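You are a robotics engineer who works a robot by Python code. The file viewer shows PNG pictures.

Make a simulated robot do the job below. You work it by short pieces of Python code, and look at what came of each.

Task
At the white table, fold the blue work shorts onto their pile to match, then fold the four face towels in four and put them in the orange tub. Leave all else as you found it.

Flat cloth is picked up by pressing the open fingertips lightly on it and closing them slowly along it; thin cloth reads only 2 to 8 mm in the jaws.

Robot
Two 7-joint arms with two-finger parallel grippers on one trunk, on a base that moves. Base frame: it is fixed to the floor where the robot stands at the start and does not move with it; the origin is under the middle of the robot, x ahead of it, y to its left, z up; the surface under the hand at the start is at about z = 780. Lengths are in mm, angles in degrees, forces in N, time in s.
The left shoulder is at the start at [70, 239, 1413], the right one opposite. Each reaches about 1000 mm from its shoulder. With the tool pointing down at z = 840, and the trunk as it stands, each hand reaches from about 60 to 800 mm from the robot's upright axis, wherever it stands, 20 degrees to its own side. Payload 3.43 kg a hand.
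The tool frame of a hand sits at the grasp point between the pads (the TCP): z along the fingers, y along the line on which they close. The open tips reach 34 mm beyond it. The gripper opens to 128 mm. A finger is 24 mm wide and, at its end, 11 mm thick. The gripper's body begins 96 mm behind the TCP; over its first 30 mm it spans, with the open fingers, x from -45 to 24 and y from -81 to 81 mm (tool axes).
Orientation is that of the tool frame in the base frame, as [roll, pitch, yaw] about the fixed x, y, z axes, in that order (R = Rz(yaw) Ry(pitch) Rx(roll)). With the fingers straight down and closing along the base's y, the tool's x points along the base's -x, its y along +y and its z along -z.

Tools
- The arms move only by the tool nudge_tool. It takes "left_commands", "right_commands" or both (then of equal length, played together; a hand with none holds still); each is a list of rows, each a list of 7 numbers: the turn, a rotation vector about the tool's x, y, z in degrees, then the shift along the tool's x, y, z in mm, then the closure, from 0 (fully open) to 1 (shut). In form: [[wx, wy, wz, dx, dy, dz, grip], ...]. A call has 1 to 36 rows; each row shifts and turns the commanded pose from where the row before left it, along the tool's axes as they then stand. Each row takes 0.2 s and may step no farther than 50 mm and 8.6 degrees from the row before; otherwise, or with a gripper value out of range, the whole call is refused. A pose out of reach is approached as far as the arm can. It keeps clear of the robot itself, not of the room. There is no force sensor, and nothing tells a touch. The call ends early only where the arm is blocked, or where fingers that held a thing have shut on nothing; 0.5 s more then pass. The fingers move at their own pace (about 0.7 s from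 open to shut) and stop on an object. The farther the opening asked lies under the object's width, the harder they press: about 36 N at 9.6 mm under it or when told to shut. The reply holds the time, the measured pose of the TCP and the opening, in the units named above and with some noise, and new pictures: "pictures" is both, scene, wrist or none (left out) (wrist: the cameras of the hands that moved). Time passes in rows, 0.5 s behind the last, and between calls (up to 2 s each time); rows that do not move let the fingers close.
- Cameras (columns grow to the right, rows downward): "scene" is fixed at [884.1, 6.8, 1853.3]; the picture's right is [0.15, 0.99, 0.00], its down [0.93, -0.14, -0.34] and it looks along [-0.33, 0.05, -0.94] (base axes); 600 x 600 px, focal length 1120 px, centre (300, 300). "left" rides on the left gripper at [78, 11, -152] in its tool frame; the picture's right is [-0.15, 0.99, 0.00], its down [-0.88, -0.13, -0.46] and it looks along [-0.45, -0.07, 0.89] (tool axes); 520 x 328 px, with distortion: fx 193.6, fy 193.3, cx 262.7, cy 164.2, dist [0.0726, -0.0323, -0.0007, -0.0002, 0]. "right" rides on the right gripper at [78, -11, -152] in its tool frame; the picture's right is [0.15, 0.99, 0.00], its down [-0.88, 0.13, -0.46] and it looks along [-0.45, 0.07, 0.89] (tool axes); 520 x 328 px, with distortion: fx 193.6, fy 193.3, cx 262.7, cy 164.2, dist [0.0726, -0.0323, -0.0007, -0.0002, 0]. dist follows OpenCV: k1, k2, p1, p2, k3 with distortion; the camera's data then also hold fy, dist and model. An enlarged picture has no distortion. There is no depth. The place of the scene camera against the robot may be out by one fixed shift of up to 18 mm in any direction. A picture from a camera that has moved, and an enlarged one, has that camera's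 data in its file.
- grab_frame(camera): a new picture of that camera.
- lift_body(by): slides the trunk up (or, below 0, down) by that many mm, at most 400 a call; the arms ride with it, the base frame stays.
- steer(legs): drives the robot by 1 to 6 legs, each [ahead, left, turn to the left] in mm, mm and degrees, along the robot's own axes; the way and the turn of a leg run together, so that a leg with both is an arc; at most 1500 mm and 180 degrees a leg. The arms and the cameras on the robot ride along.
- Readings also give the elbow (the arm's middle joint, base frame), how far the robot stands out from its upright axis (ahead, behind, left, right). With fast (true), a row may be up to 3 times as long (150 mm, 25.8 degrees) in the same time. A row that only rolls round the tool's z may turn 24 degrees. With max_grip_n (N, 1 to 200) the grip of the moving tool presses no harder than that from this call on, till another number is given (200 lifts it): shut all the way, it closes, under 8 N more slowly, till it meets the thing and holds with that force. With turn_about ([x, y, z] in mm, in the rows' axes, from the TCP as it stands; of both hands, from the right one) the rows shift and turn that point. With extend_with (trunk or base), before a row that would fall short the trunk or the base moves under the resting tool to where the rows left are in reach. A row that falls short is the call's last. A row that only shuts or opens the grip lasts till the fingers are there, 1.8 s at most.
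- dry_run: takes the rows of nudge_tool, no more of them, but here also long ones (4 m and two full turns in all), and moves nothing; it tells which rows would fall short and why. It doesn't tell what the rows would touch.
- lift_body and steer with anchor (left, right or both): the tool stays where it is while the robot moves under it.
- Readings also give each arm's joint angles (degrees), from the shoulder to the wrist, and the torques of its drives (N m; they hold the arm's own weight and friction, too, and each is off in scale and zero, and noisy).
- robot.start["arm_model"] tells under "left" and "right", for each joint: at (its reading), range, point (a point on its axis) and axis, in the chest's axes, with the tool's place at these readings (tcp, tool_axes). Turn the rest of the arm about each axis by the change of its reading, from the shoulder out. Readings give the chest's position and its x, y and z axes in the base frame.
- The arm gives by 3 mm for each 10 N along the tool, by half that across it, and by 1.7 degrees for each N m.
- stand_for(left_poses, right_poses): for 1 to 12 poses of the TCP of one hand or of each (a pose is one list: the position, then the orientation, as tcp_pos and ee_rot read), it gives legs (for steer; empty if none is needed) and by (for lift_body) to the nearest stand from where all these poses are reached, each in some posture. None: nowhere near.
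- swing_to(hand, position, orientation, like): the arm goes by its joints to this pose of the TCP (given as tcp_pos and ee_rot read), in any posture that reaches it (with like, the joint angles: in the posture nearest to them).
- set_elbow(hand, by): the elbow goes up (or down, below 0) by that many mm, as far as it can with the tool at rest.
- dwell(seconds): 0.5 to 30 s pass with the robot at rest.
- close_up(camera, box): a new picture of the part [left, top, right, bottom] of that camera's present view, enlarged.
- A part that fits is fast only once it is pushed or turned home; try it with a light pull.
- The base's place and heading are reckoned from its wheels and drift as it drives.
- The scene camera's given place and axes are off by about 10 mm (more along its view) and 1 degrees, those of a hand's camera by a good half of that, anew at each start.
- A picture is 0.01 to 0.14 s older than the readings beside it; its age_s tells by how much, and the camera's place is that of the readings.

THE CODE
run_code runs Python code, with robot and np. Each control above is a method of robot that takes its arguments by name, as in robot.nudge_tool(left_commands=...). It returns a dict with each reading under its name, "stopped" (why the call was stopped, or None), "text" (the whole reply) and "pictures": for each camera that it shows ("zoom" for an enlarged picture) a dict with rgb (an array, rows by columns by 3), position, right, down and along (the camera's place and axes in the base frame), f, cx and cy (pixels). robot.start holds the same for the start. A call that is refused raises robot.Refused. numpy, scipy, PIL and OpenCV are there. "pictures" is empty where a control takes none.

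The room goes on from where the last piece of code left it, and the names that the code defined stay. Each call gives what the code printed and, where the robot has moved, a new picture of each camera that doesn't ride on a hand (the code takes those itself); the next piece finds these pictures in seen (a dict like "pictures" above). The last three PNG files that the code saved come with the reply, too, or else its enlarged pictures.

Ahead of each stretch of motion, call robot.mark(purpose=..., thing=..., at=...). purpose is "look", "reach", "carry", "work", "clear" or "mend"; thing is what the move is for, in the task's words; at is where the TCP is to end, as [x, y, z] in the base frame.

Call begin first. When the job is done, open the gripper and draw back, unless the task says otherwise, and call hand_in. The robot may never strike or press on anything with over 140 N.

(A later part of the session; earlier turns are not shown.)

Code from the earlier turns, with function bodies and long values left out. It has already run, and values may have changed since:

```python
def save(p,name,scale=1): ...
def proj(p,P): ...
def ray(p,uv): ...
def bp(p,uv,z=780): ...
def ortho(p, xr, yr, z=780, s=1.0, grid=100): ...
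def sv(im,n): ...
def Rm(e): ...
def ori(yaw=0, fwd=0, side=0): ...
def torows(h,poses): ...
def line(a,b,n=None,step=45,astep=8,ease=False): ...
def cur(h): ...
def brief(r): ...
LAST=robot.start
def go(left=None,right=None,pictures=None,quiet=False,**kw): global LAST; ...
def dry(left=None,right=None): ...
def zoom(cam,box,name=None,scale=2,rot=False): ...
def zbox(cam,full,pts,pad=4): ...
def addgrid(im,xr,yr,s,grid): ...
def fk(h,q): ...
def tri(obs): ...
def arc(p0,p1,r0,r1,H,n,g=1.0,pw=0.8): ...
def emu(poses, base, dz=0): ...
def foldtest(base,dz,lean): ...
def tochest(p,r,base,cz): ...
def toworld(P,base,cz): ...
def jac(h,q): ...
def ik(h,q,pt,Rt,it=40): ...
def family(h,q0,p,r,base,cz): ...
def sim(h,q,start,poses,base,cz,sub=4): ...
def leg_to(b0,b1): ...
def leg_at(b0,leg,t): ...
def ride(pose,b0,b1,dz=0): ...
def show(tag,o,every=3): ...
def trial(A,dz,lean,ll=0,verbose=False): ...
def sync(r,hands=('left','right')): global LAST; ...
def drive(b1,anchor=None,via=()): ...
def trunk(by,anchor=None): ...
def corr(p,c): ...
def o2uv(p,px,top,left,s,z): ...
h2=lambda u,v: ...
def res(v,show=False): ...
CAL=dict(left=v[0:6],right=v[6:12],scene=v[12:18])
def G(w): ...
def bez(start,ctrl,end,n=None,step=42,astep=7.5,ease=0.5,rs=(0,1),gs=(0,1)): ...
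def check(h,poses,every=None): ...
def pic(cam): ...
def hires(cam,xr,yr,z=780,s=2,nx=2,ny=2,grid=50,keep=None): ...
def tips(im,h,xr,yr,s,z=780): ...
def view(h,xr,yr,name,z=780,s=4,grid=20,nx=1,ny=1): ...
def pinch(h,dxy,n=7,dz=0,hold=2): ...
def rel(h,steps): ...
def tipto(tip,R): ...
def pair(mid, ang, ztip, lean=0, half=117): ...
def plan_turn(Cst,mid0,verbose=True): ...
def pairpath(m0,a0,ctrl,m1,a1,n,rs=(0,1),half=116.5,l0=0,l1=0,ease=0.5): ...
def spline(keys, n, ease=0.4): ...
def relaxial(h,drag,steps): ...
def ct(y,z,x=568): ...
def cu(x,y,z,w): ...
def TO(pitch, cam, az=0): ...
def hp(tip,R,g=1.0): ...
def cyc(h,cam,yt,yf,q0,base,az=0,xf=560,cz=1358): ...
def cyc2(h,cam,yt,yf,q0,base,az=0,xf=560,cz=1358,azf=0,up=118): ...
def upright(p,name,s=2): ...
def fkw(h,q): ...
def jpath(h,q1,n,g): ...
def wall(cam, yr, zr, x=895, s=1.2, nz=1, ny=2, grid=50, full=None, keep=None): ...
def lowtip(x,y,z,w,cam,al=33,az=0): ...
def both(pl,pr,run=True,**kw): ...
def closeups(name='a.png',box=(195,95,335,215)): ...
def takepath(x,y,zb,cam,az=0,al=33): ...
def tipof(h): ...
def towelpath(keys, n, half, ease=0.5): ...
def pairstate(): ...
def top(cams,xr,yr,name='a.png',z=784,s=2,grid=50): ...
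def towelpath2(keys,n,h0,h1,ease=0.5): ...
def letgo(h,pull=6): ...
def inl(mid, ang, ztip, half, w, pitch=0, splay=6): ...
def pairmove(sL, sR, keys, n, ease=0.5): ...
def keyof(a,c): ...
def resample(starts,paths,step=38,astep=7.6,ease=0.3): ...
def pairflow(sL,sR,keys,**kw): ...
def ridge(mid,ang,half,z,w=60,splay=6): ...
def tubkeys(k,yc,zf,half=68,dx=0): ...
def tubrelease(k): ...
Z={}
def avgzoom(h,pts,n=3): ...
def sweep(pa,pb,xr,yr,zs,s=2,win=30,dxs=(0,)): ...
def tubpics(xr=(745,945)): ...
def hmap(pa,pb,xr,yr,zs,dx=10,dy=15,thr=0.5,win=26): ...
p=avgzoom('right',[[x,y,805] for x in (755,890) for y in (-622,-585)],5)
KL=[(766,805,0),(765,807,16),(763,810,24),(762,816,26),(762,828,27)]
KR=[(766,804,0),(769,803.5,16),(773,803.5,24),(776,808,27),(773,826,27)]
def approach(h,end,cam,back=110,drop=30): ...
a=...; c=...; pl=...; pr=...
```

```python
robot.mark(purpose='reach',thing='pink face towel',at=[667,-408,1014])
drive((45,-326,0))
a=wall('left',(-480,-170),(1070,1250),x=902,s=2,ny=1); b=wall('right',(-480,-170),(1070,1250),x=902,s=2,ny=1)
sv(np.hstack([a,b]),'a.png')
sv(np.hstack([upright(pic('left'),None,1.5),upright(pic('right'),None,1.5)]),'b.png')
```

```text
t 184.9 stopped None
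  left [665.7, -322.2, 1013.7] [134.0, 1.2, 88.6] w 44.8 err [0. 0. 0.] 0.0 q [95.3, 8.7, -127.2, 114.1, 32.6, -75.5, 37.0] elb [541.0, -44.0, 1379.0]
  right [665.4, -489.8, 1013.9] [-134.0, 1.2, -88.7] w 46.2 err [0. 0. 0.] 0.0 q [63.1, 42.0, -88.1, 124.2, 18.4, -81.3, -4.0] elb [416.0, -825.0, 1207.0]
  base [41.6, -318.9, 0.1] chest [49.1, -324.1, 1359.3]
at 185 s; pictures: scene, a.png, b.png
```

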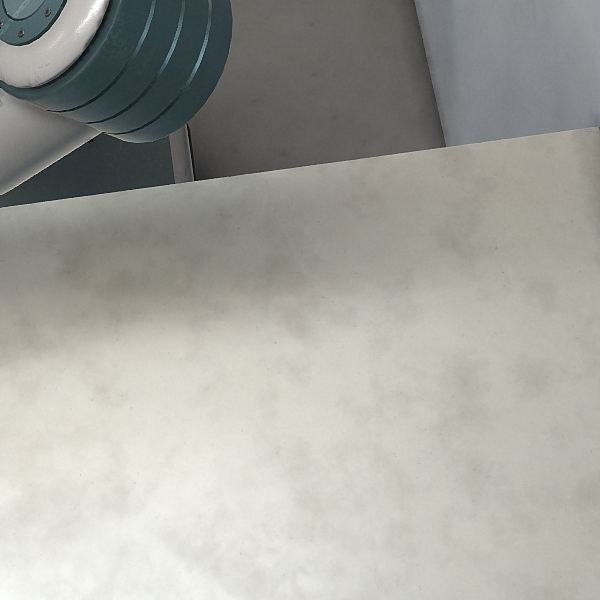

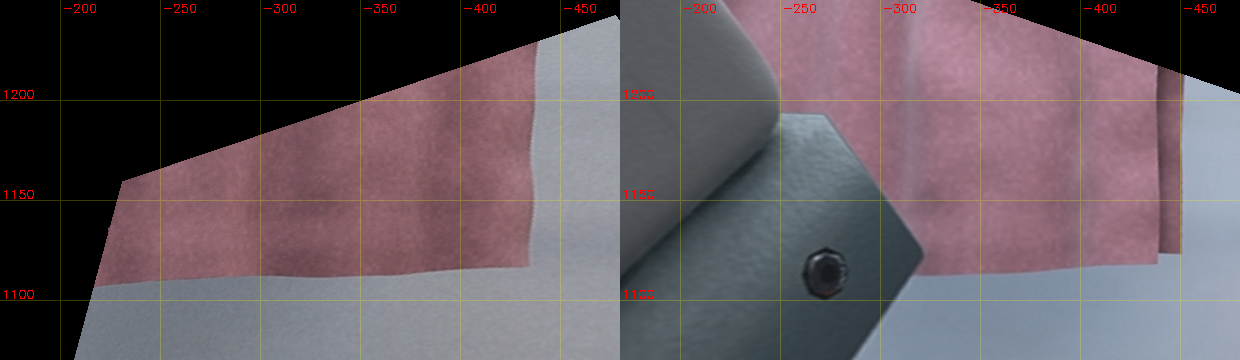

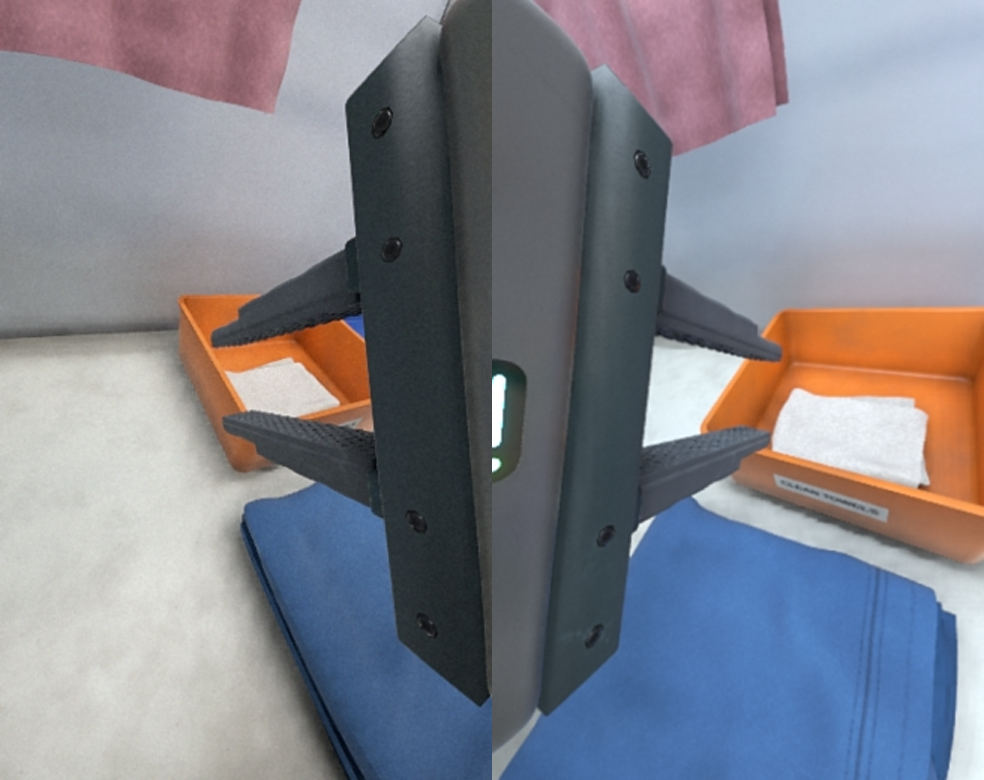

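```python
eL=lowtip(872,-227,1090,50,1); eR=lowtip(872,-419,1096,50,-1)
pl=bez(cur('left'),[eL[0]+[-110,-10,-30]],eL,n=15); pr=bez(cur('right'),[eR[0]+[-110,-10,-30]],eR,n=15)
robot.mark(purpose='reach',thing='pink face towel',at=[float(v) for v in eL[0]])
r=both(pl,pr)
P=closeups('a.png',box=(170,70,360,240))
a=wall('left',(-480,-170),(1070,1250),x=904,s=2,ny=2); b=wall('right',(-480,-170),(1070,1250),x=904,s=2,ny=2)
sv(np.hstack([a,b]),'b.png')
```

```text
left rows 15 maxerr 0 elbow min [ 523.  -71. 1246.] max [ 537.  -32. 1375.] qend [  78.    3. -147.   69.  -26. -106.   59.]
right rows 15 maxerr 0 elbow min [ 412. -820. 1124.] max [ 453. -665. 1203.] qend [ 56.  19. -95.  71. -70. -81.  37.]
every row is in reach
t 189.2 stopped None
  left [830.1, -227.1, 1092.4] [57.0, 0.1, 90.0] w 50.8 err [ 0.2 -0.1 -0. ] 0.1 q [67.4, 14.7, -119.0, 70.9, -52.7, -94.9, 44.0] elb [496.0, -2.0, 1183.0]
  right [829.8, -418.7, 1099.2] [-57.1, 0.0, -90.0] w 49.1 err [-0.1  0.3  0.8] 0.1 q [55.9, 18.7, -95.1, 72.2, -70.2, -81.3, 35.9] elb [455.0, -668.0, 1124.0]
  base [41.5, -318.9, 0.1] chest [49.2, -322.4, 1359.1]
at 189 s; pictures: scene, a.png, b.png
```

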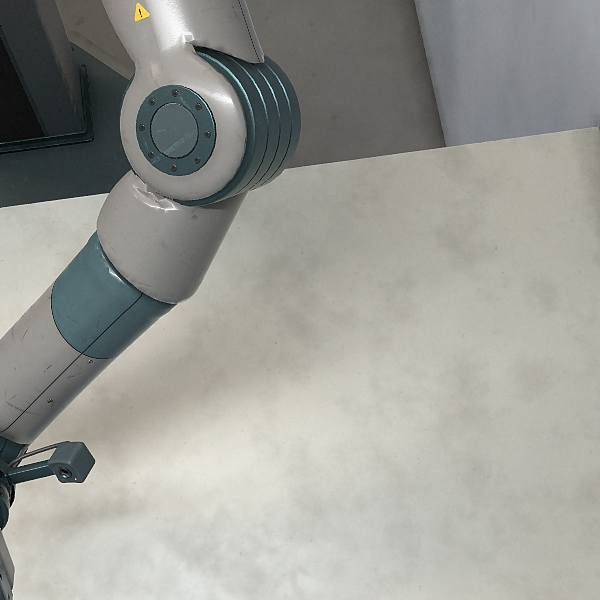

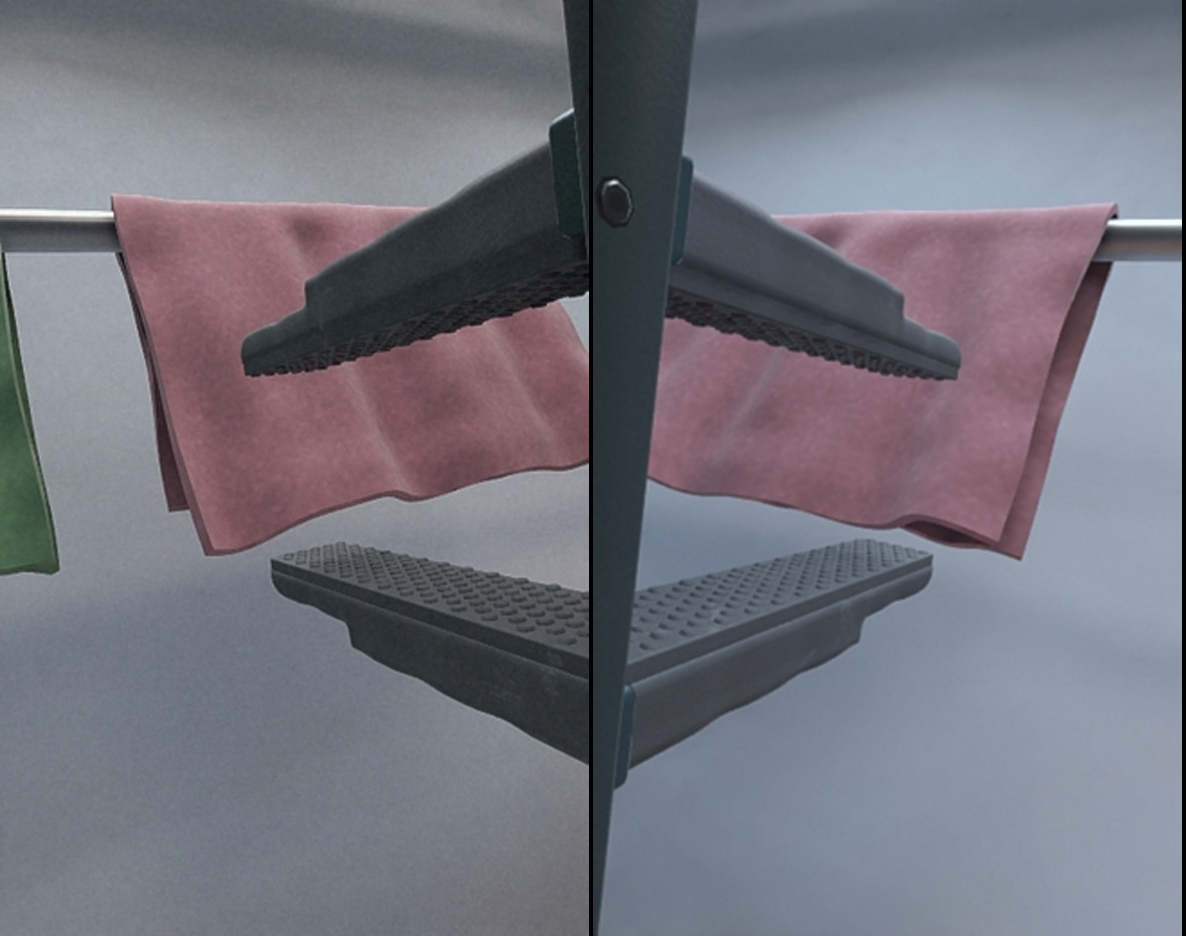

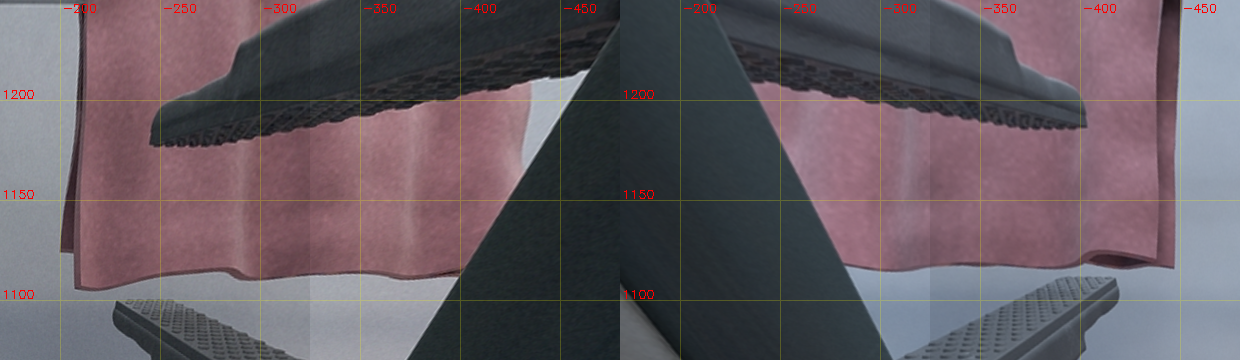

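```python
tl=takepath(904,-226,1108,1); tr=takepath(900,-419,1117,-1)
pl=line(cur('left'),tl[0],n=2)+tl[1:]; pr=line(cur('right'),tr[0],n=2)+tr[1:]
robot.mark(purpose='reach',thing='pink face towel',at=[float(v) for v in pl[-1][0]])
r=both(pl,pr)
P=closeups('a.png')
```

```text
left rows 11 maxerr 0 elbow min [ 494.  -31. 1181.] max [ 502.  -11. 1195.] qend [  68.   10. -118.   58.  -50.  -86.   50.]
right rows 11 maxerr 0 elbow min [ 456. -658. 1126.] max [ 472. -638. 1145.] qend [ 59.  15. -94.  62. -69. -76.  42.]
every row is in reach
t 191.7 stopped None
  left [887.8, -225.9, 1112.5] [56.9, 0.2, 90.0] w 10.8 err [ 0.4  0.1 -0.3] 0.2 q [68.9, 11.5, -117.4, 59.7, -50.9, -87.1, 49.4] elb [505.0, -27.0, 1192.0]
  right [883.9, -418.2, 1122.3] [-57.0, 0.0, -90.1] w 3.0 err [0.5 0.8 0.5] 0.1 q [59.7, 15.2, -94.5, 62.7, -68.2, -76.3, 40.9] elb [475.0, -643.0, 1144.0]
  base [41.5, -318.9, 0.1] chest [49.5, -322.4, 1358.9]
at 192 s; pictures: scene, a.png
```

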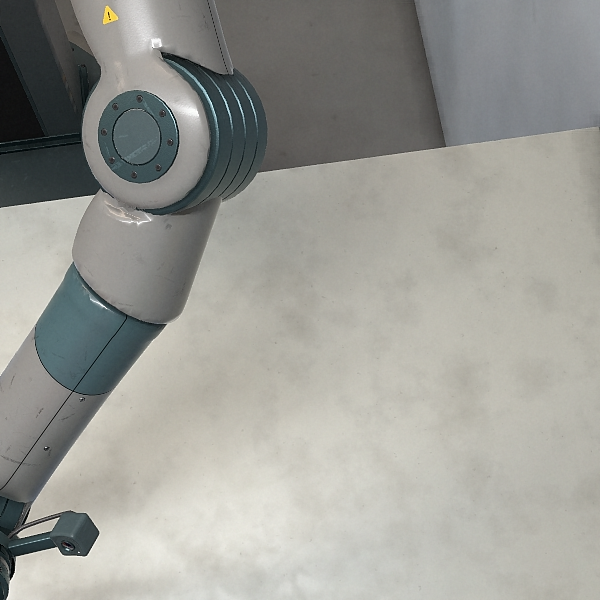

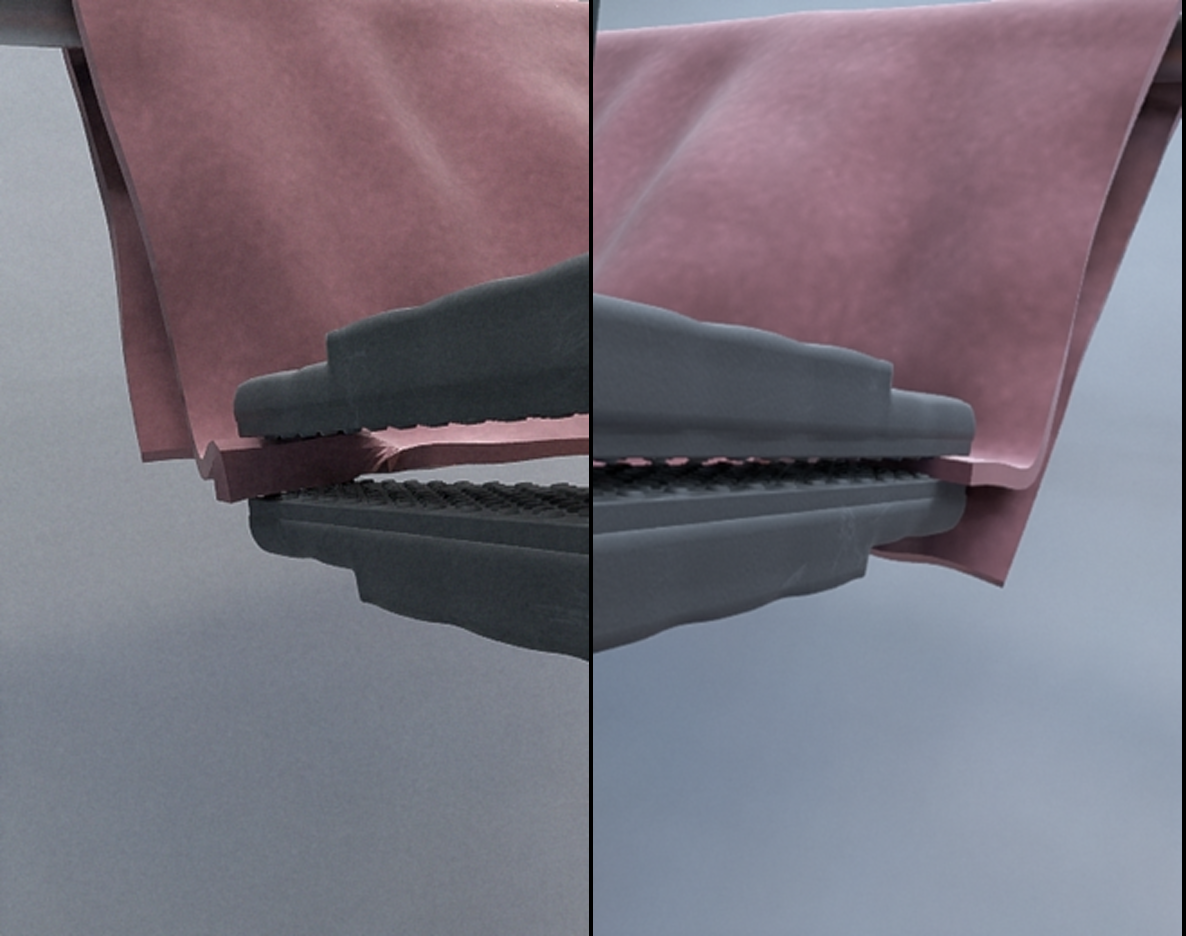

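```python
k0,half=pairstate(); print(k0.round(1),half); y=k0[1]
pl,pr=towelpath([k0,[830,y,1150,108,0,0,-9],[730,y,1205,80,0,0,-9],[640,y+3,1265,50,0,0,-9],[580,y+6,1290,30,0,0,-9]],19,half)
robot.mark(purpose='carry',thing='pink face towel',at=[563,float(y+6),1319])
r=both(pl,pr)
sv(np.hstack([upright(pic('left'),None,1.5),upright(pic('right'),None,1.5)]),'b.png')
```

```text
[ 914.  -322.5 1135.8  123.    -1.2    1.2   -9. ] 96.52072316347407
left rows 19 maxerr 0 elbow min [ 490.  -14. 1196.] max [ 501.  108. 1438.] qend [ 100.   29.  -71.  130.   82. -107.    6.]
right rows 19 maxerr 0 elbow min [ 446. -756. 1144.] max [ 504. -655. 1407.] qend [  95.   26.  -63.  129.   80. -115.    5.]
every row is in reach
t 196.8 stopped None
  left [563.1, -219.1, 1315.0] [150.0, 0.2, 89.9] w 4.3 err [0.1 0.9 0.1] 0.2 q [108.5, 32.0, -80.7, 130.5, 84.4, -98.5, 7.3] elb [472.0, 116.0, 1485.0]
  right [562.9, -412.0, 1323.9] [-149.9, -0.1, -89.9] w 3.0 err [-0.1  1.  -0. ] 0.2 q [101.0, 27.7, -70.5, 129.0, 82.7, -108.4, 6.9] elb [495.9, -734.0, 1445.0]
  base [41.5, -318.9, 0.1] chest [48.3, -322.1, 1358.9]
at 197 s; pictures: scene, b.png
```

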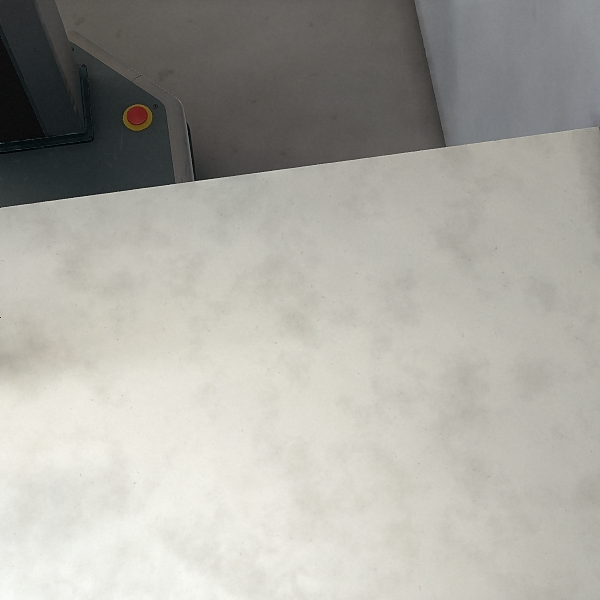

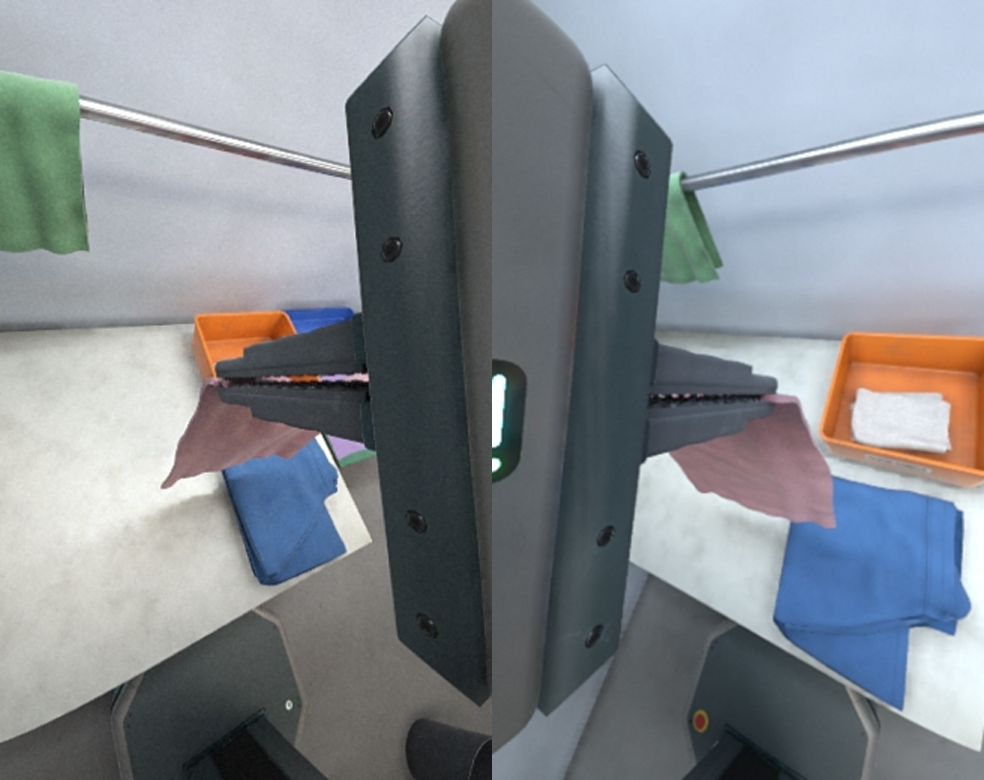

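```python
robot.mark(purpose='carry',thing='pink face towel',at=[572,-167,1319])
drive((54,-175,0))
k0,half=pairstate(); print(k0.round(1),half)
Z={}
ims=[]
for h in('left','right'):
    p=corr(robot.close_up(camera=h,box=[120,70,300,240] if h=='left' else [220,70,400,240])['pictures']['zoom'],CAL[h]); Z[h]=p; ims.append(upright(p,None,1.8))
H=max(i.shape[0] for i in ims); sv(np.hstack([np.pad(i,((0,H-i.shape[0]),(0,4),(0,0))) for i in ims]),'a.png')
S=pic('scene')
```

```text
t 199.7 stopped None
  left [576.4, -76.7, 1315.1] [150.0, 0.1, 89.5] w 4.3 err [0. 0. 0.] 0.0 q [108.6, 31.9, -80.7, 130.6, 84.4, -98.6, 7.4] elb [488.0, 260.0, 1485.0]
  right [575.7, -269.3, 1324.2] [-149.9, 0.0, -90.1] w 3.0 err [0. 0. 0.] 0.0 q [101.1, 27.8, -70.4, 129.0, 82.8, -108.4, 6.8] elb [507.0, -590.9, 1445.0]
  base [57.1, -177.2, -0.3] chest [61.6, -176.4, 1358.8]
[ 5.9310e+02 -1.7310e+02  1.2902e+03  3.0000e+01 -2.0000e-01 -3.0000e-01
 -9.1000e+00] 96.21555485897672
at 201 s; pictures: scene, a.png
```

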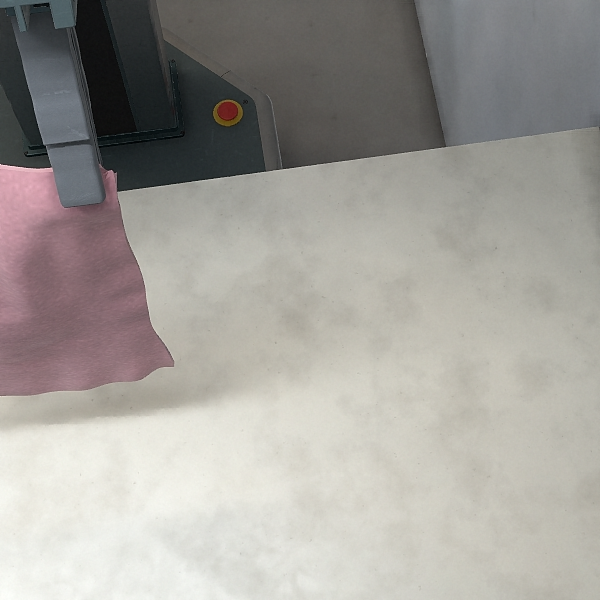

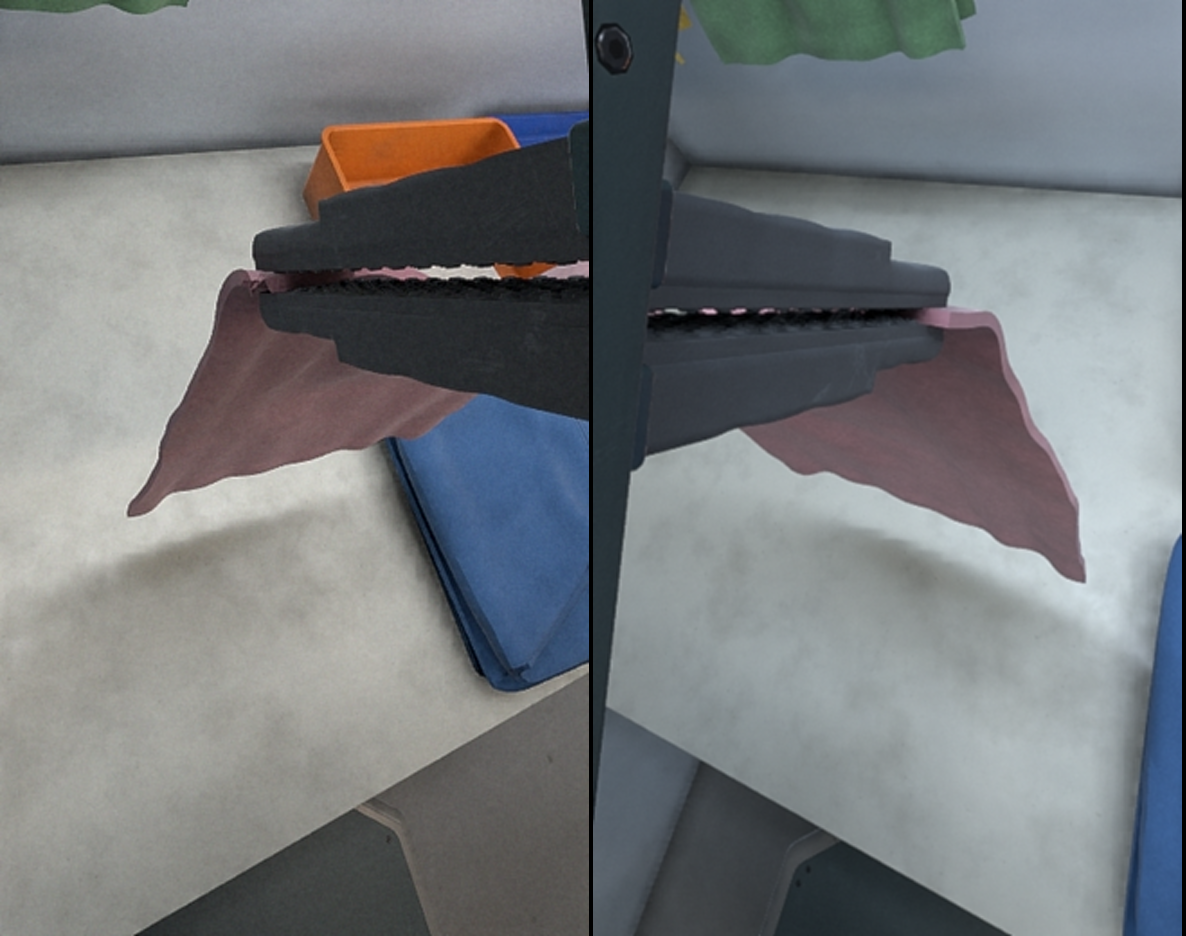

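```python
def unup(p,uv,s,x0=0):
    ang=np.degrees(np.arctan2(-p['right'][2],-p['down'][2])); k=int(round(ang/90))%4; H,W=p['rgb'].shape[:2]
    I=np.stack(np.meshgrid(np.arange(W),np.arange(H)),-1); I=np.rot90(I,-k); u,v=(uv[0]-x0)/s,uv[1]/s
    return I[int(v),int(u)].astype(float)
ul=unup(Z['left'],(130,516),1.8); ur=unup(Z['right'],(1084,581),1.8,594)
X,e=tri([(Z['left'],ul),(S,(173,365))]); print(X.round(),e)
for z in (930,940,950,960): print(z,bp(Z['left'],ul,z).round(),bp(Z['right'],ur,z).round())
```

```text
[600. -57. 961.] [2.6, 2.6]
930 [605. -64. 930.] [ 587. -298.  930.]
940 [603. -63. 940.] [ 585. -299.  940.]
950 [602. -61. 950.] [ 584. -300.  950.]
960 [600. -60. 960.] [ 582. -301.  960.]
at 201 s; pictures: none, as the robot has not moved
```

```python
k0,half=pairstate(); yf=-168
pl,pr=towelpath([k0,[552,-170,1215,24,0,0,-7],[540,yf,1136,18,0,0,-6],[565,yf,1100,16,0,0,-6],[645,yf,1023,16,0,0,-6],[728,yf,946,18,0,0,-5]],22,half)
robot.mark(purpose='work',thing='pink face towel (first fold)',at=[718,yf,978])
r=both(pl,pr)
top(('left','right'),(480,800),(-340,0),'a.png')
```

```text
left rows 22 maxerr 0 elbow min [ 489.  232. 1277.] max [ 512.  266. 1480.] qend [ 78.  28. -99.  98.  60. -73. -13.]
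right rows 22 maxerr 0 elbow min [ 505. -601. 1240.] max [ 517. -573. 1439.] qend [ 72.  25. -89.  97.  56. -80. -16.]
every row is in reach
t 206.1 stopped None
  left [717.3, -71.2, 976.1] [162.1, 0.0, 90.2] w 4.3 err [-0.2  0.6  0.3] 0.2 q [78.7, 28.0, -98.1, 98.9, 59.7, -73.9, -12.2] elb [514.0, 234.0, 1278.0]
  right [717.5, -264.3, 981.1] [-162.1, 0.0, -90.0] w 3.0 err [ 0.  -0.1  0.3] 0.1 q [78.6, 25.3, -97.1, 97.6, 60.0, -75.1, -12.4] elb [516.0, -572.0, 1276.0]
  base [57.1, -177.2, -0.3] chest [62.4, -175.6, 1358.9]
at 207 s; pictures: scene, a.png
```

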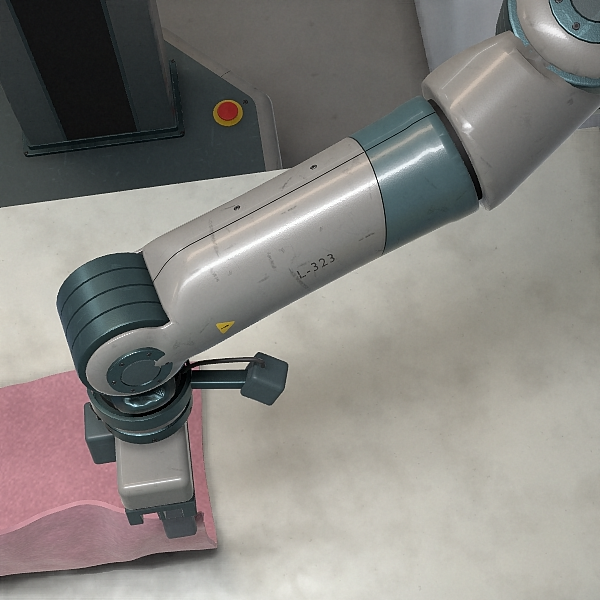

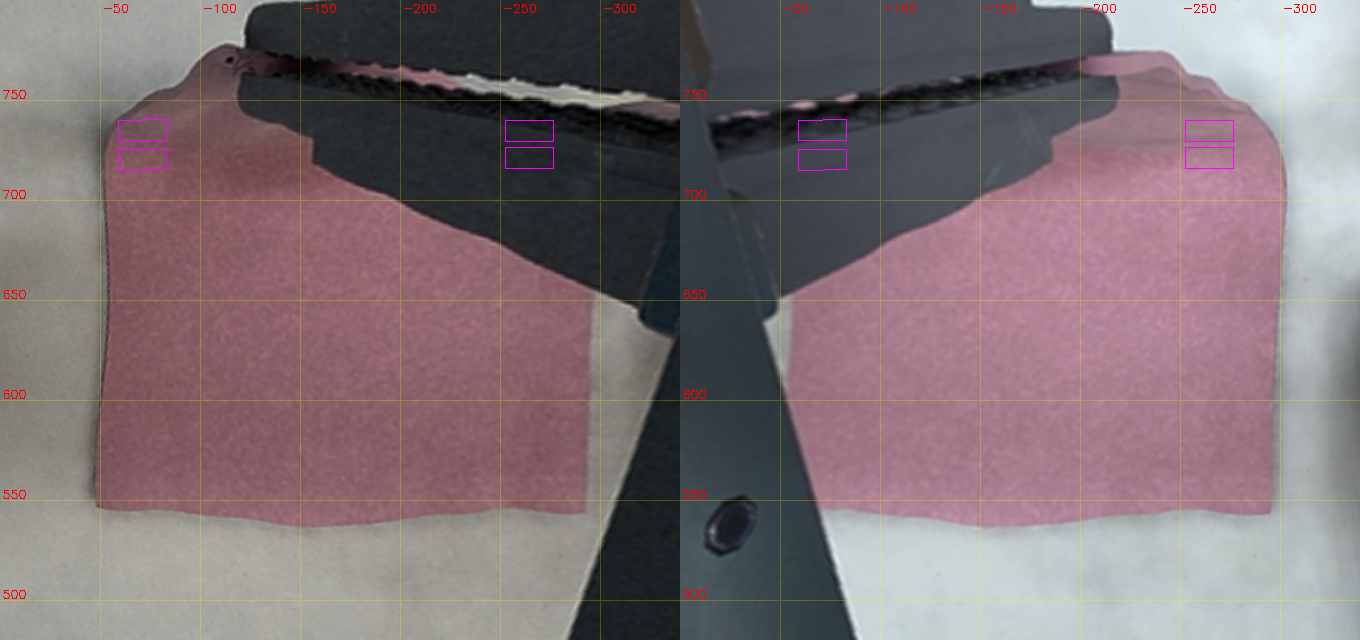

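```python
k0,half=pairstate()
pl,pr=towelpath2([k0,[676,-169,926,27,0,0,-4],[616,-170,867,40,-0.3,0.3,-2],[567,-170.5,803,50,-0.7,0.7,0]],13,half,102)
robot.mark(purpose='work',thing='pink face towel (first fold)',at=[541,-170,825])
r=both(pl,pr)
top(('left','right'),(500,760),(-340,0),'a.png',z=786)
P=closeups('b.png')
```

```text
left rows 13 maxerr 0 elbow min [ 426.  236. 1106.] max [ 509.  257. 1273.] qend [  52.   28. -117.  116.  -11.  -90.   24.]
right rows 13 maxerr 0 elbow min [ 429. -598. 1103.] max [ 512. -577. 1271.] qend [  52.   26. -118.  116.  -10.  -91.   25.]
every row is in reach
t 210.6 stopped None
  left [542.3, -67.9, 824.9] [130.2, 0.0, 90.2] w 4.3 err [0.1 0.6 0. ] 0.3 q [52.1, 27.9, -117.0, 116.6, -10.2, -90.8, 24.3] elb [429.0, 236.0, 1106.0]
  right [539.4, -272.4, 824.9] [-130.1, 0.0, -90.0] w 3.0 err [-0.3  0.1  0. ] 0.1 q [52.3, 25.8, -117.3, 115.9, -9.6, -91.5, 24.2] elb [430.0, -578.0, 1103.0]
  base [57.1, -177.2, -0.3] chest [60.7, -175.6, 1358.4]
at 211 s; pictures: scene, a.png, b.png
```

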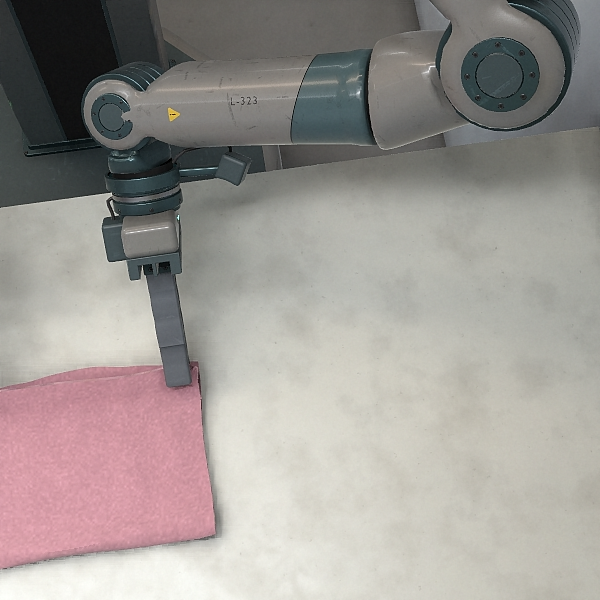

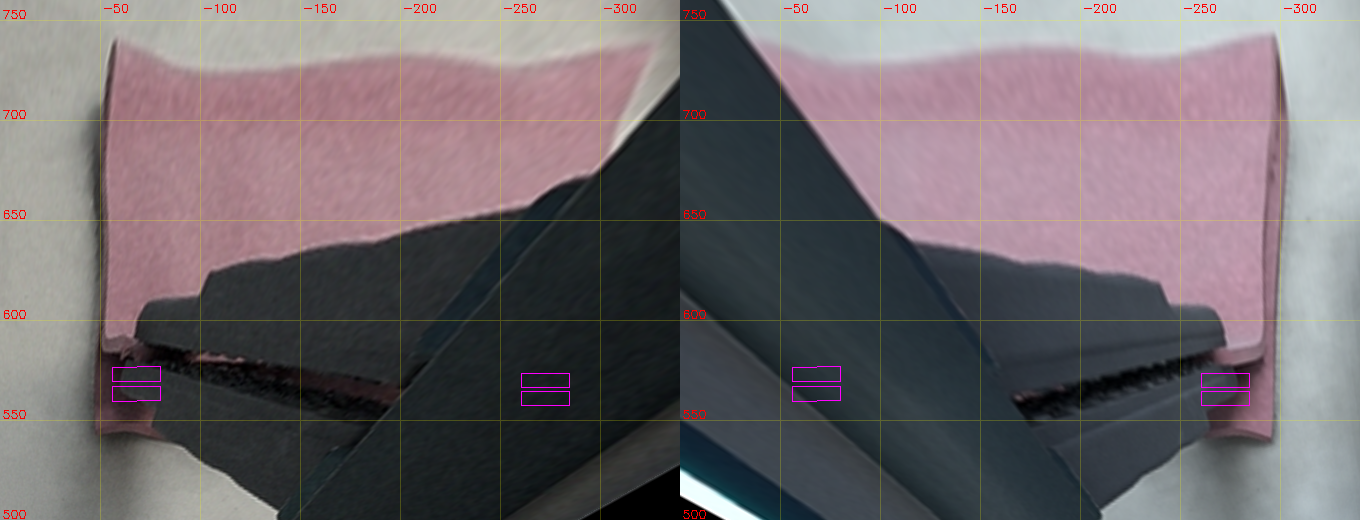

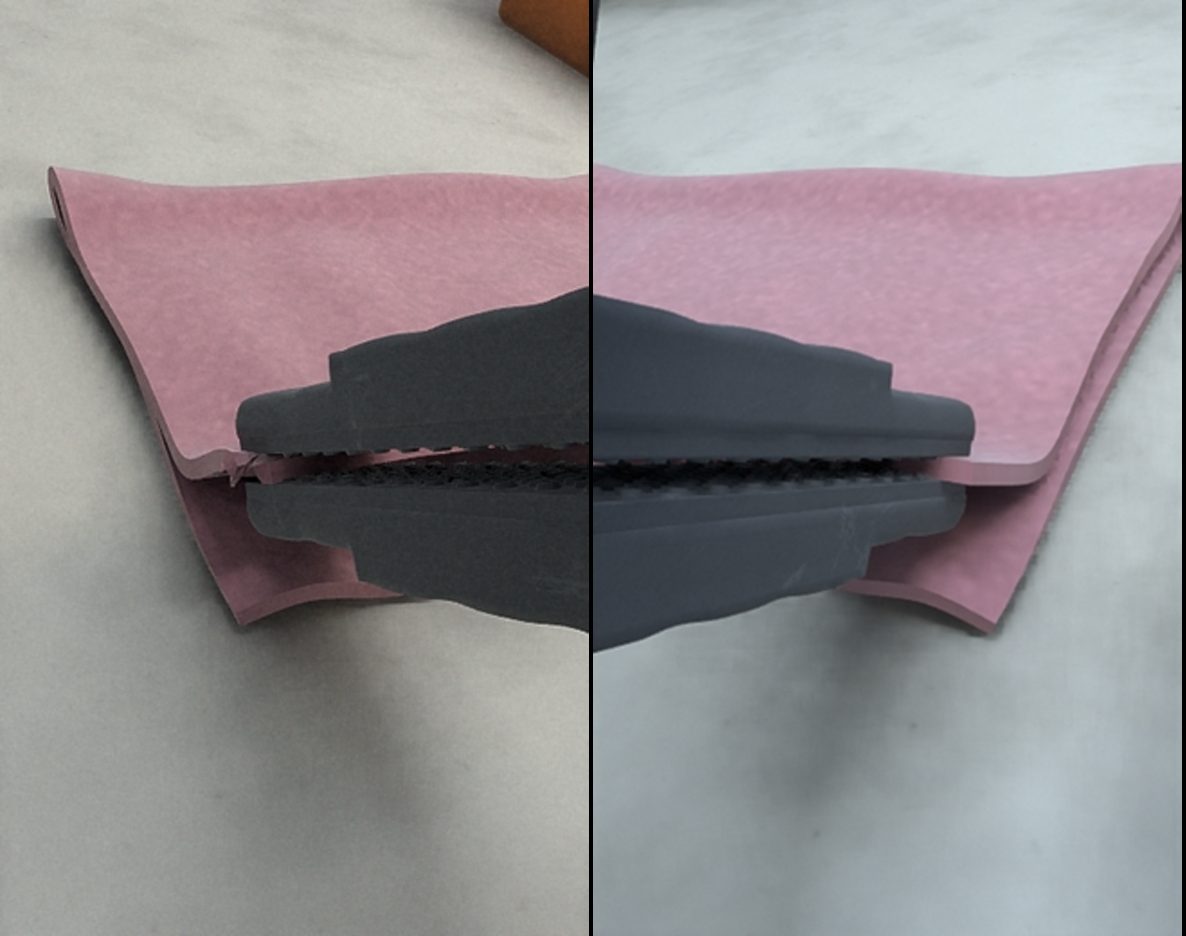

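```python
pl=letgo('left',9); pr=letgo('right',9); k=keyof(pl[-1],pr[-1])
a,c=pairflow(pl[-1],pr[-1],[k,[573,-176,868,-25,90,50,33,1],[614,-174,872,-60,78,60,13,4],[631,-172,830,-90,69,60,0,6]])
robot.mark(purpose='reach',thing='pink face towel (second fold)',at=[631,-172,864])
r=both(pl+a,pr+c)
top(('left','right'),(500,760),(-340,0),'a.png',z=786,s=2.5,grid=20)
```

```text
left rows 21 maxerr 0 elbow min [ 420.   44. 1099.] max [ 554.  276. 1377.] qend [  84.    1. -129.   62.  111.  -57. -126.]
right rows 21 maxerr 0 elbow min [ 382. -579. 1019.] max [ 437. -466. 1105.] qend [  35.   10.  -61.  101.   31. -106.   65.]
every row is in reach
t 215.5 stopped None
  left [704.4, -171.1, 863.8] [180.0, 6.3, -0.1] w 60.2 err [ 0.8  0.9 -0. ] 0.3 q [80.3, 4.0, -119.2, 61.7, 101.5, -62.4, -123.8] elb [548.0, 62.0, 1272.0]
  right [558.2, -172.3, 863.5] [-179.7, 5.8, 179.9] w 60.2 err [-0.2 -0.3 -0.3] 0.4 q [48.3, 15.0, -78.4, 101.6, 44.4, -95.5, 79.1] elb [444.1, -498.0, 1084.0]
  base [57.1, -177.2, -0.3] chest [62.3, -175.8, 1359.3]
at 215 s; pictures: scene, a.png
```

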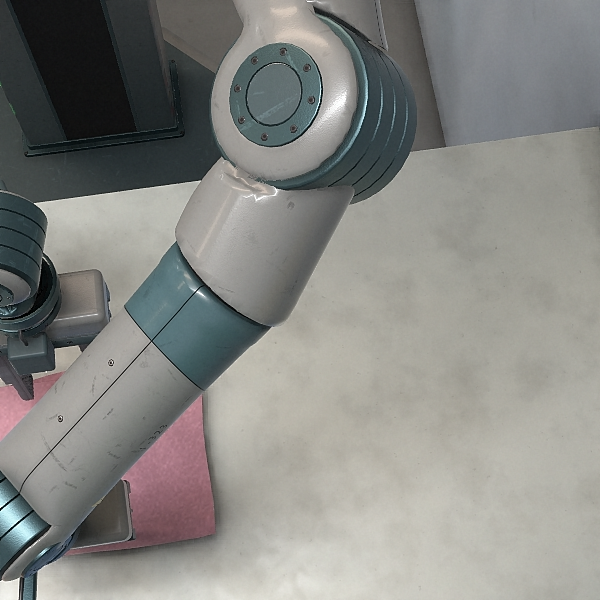

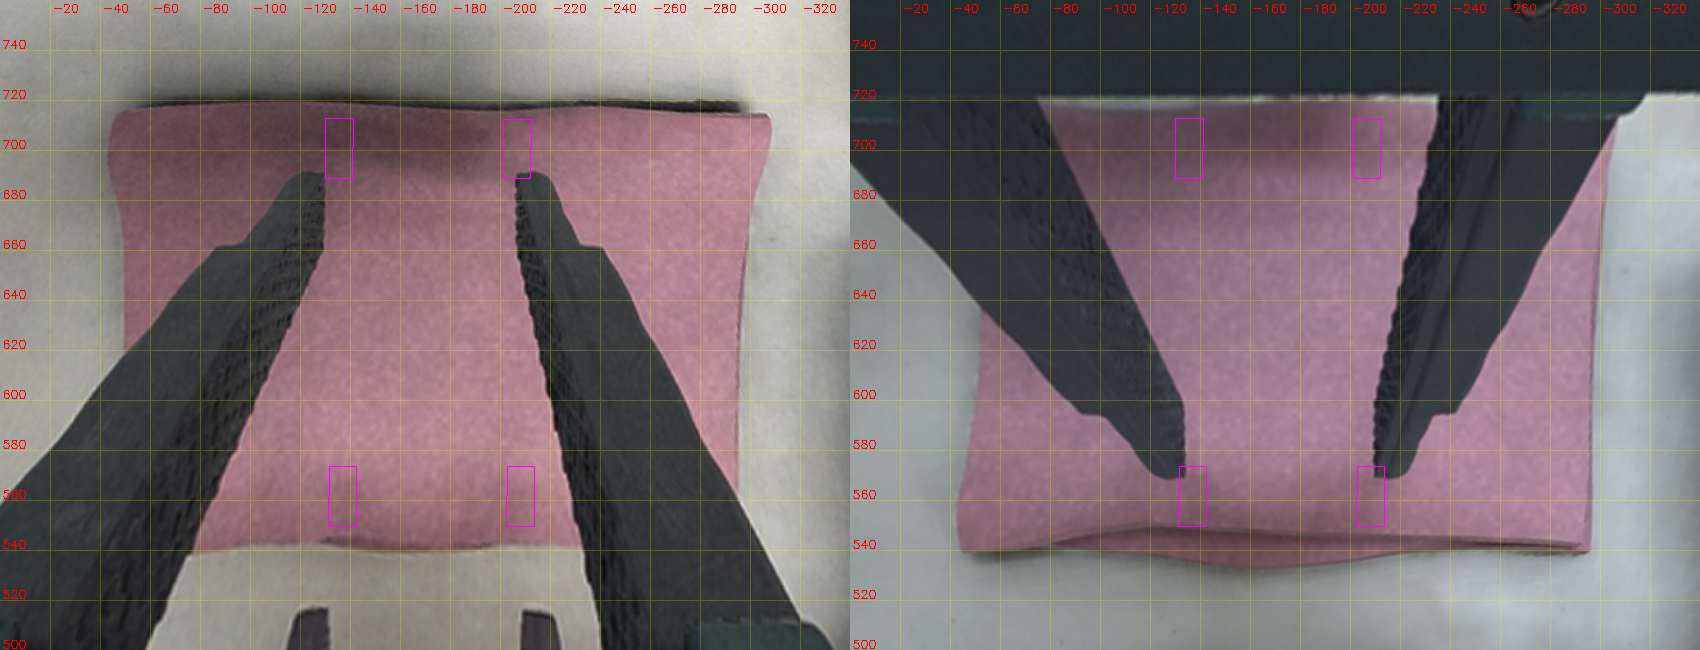

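```python
pl,pr=ridge((630.5,-175.5),-91,67,783.5)
robot.mark(purpose='work',thing='pink face towel (second fold)',at=[630,-175,817])
r=both(pl,pr)
P=closeups('b.png',box=(150,60,380,260))
```

```text
left rows 15 maxerr 0 elbow min [ 536.   41. 1233.] max [ 544.   55. 1260.] qend [  75.    1. -120.   55.  101.  -60. -128.]
right rows 15 maxerr 0 elbow min [ 429. -498. 1068.] max [ 439. -496. 1079.] qend [ 45.  15. -80.  96.  41. -90.  78.]
every row is in reach
t 224.2 stopped None
  left [701.7, -176.7, 821.0] [179.9, 5.9, -1.2] w 8.9 err [0.7 0.  3.7] 0.2 q [75.8, 1.4, -120.0, 55.4, 100.7, -60.5, -127.5] elb [539.0, 43.0, 1238.0]
  right [560.7, -174.0, 821.0] [179.8, 6.2, 179.0] w 11.1 err [0.7 0.3 3.7] 0.3 q [46.0, 14.9, -79.8, 96.6, 41.6, -90.1, 77.7] elb [432.0, -497.0, 1069.0]
  base [57.1, -177.2, -0.3] chest [60.0, -176.0, 1358.5]
at 224 s; pictures: scene, b.png
```

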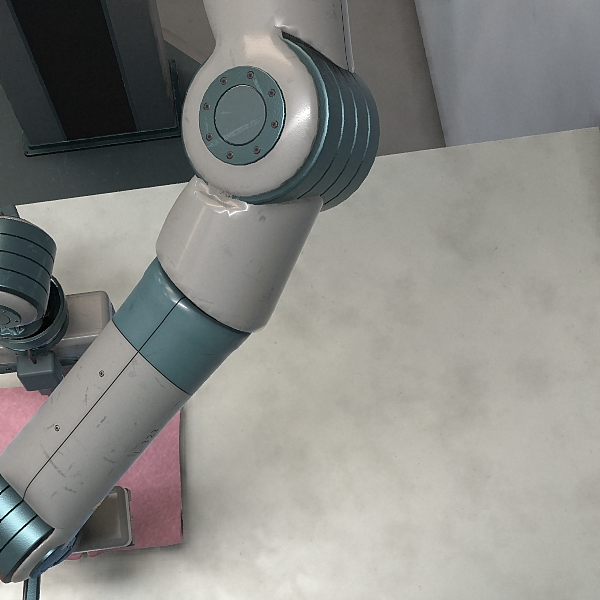

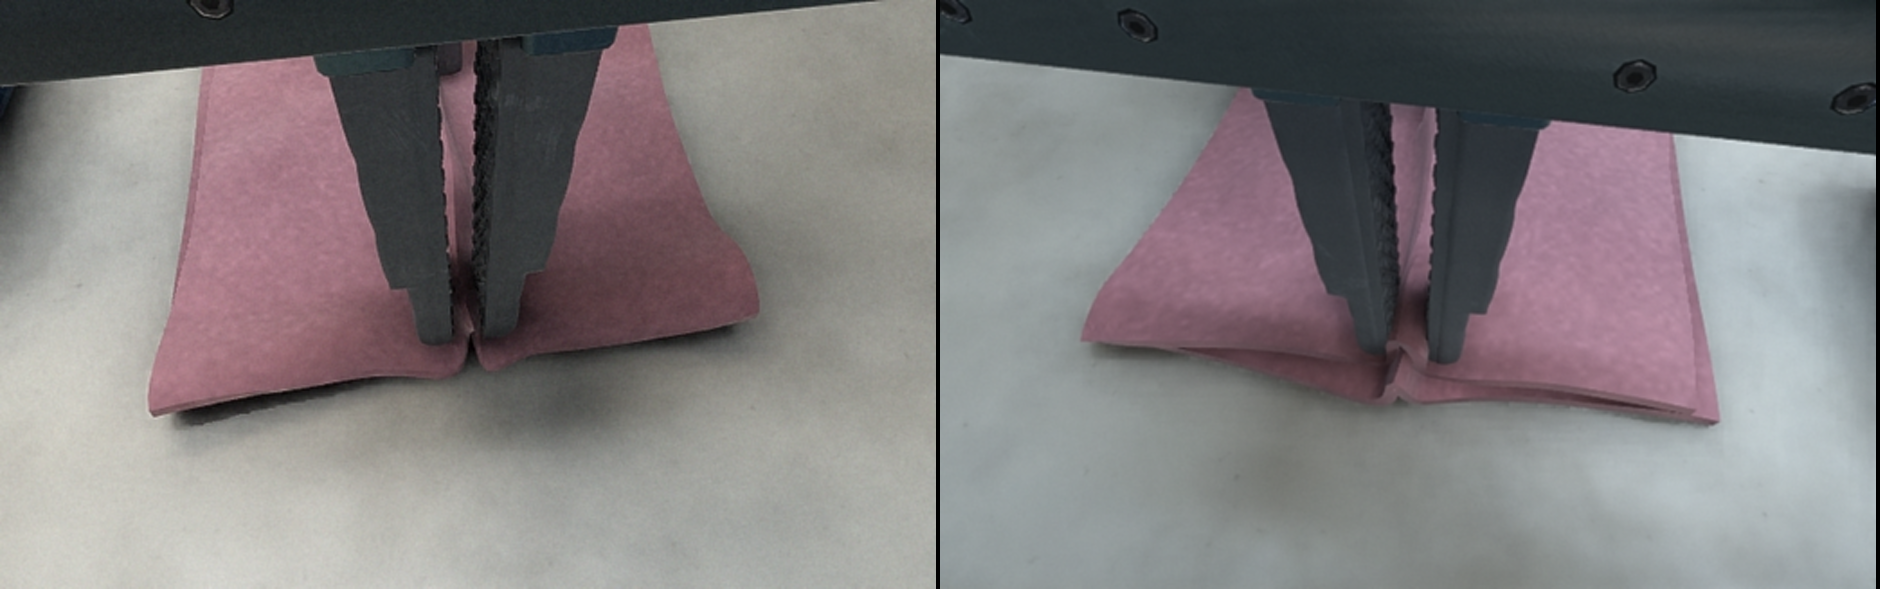

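```python
k=keyof(cur('left'),cur('right')); k[5]=0
pl,pr=pairflow(cur('left'),cur('right'),[k,[630,-176,850,-90,67,0,0,6],[630,-185,910,-75,67,0,2,6],[640,-215,985,-35,67,0,10,6],[655,-240,1020,0,67,0,20,6]])
robot.mark(purpose='carry',thing='pink face towel',at=[643,-240,1052])
r=both(pl,pr)
print(LAST['left_width'],LAST['right_width'])
P=closeups('b.png',box=(130,40,390,280))
```

```text
left rows 16 maxerr 0 elbow min [ 536.   51. 1254.] max [ 553.  168. 1449.] qend [ 105.   15. -123.  112.   69.  -55.   15.]
right rows 16 maxerr 0 elbow min [ 436. -660. 1076.] max [ 486. -499. 1260.] qend [ 73.  38. -83. 119.  58. -84. -11.]
every row is in reach
t 228.2 stopped None
  left [644.7, -168.9, 1051.7] [159.9, 5.8, 88.0] w 8.4 err [ 1.3  0.5 -0.1] 0.2 q [106.2, 14.2, -124.5, 112.5, 68.6, -53.6, 16.5] elb [539.0, 140.0, 1459.0]
  right [643.4, -311.0, 1051.2] [-159.8, 5.4, -88.1] w 10.8 err [-0.  -0.4 -0.6] 0.3 q [72.8, 38.4, -82.1, 119.6, 58.0, -84.5, -11.2] elb [464.0, -659.0, 1258.0]
  base [57.1, -177.2, -0.3] chest [62.3, -176.4, 1358.9]
8.4 10.8
at 228 s; pictures: scene, b.png
```

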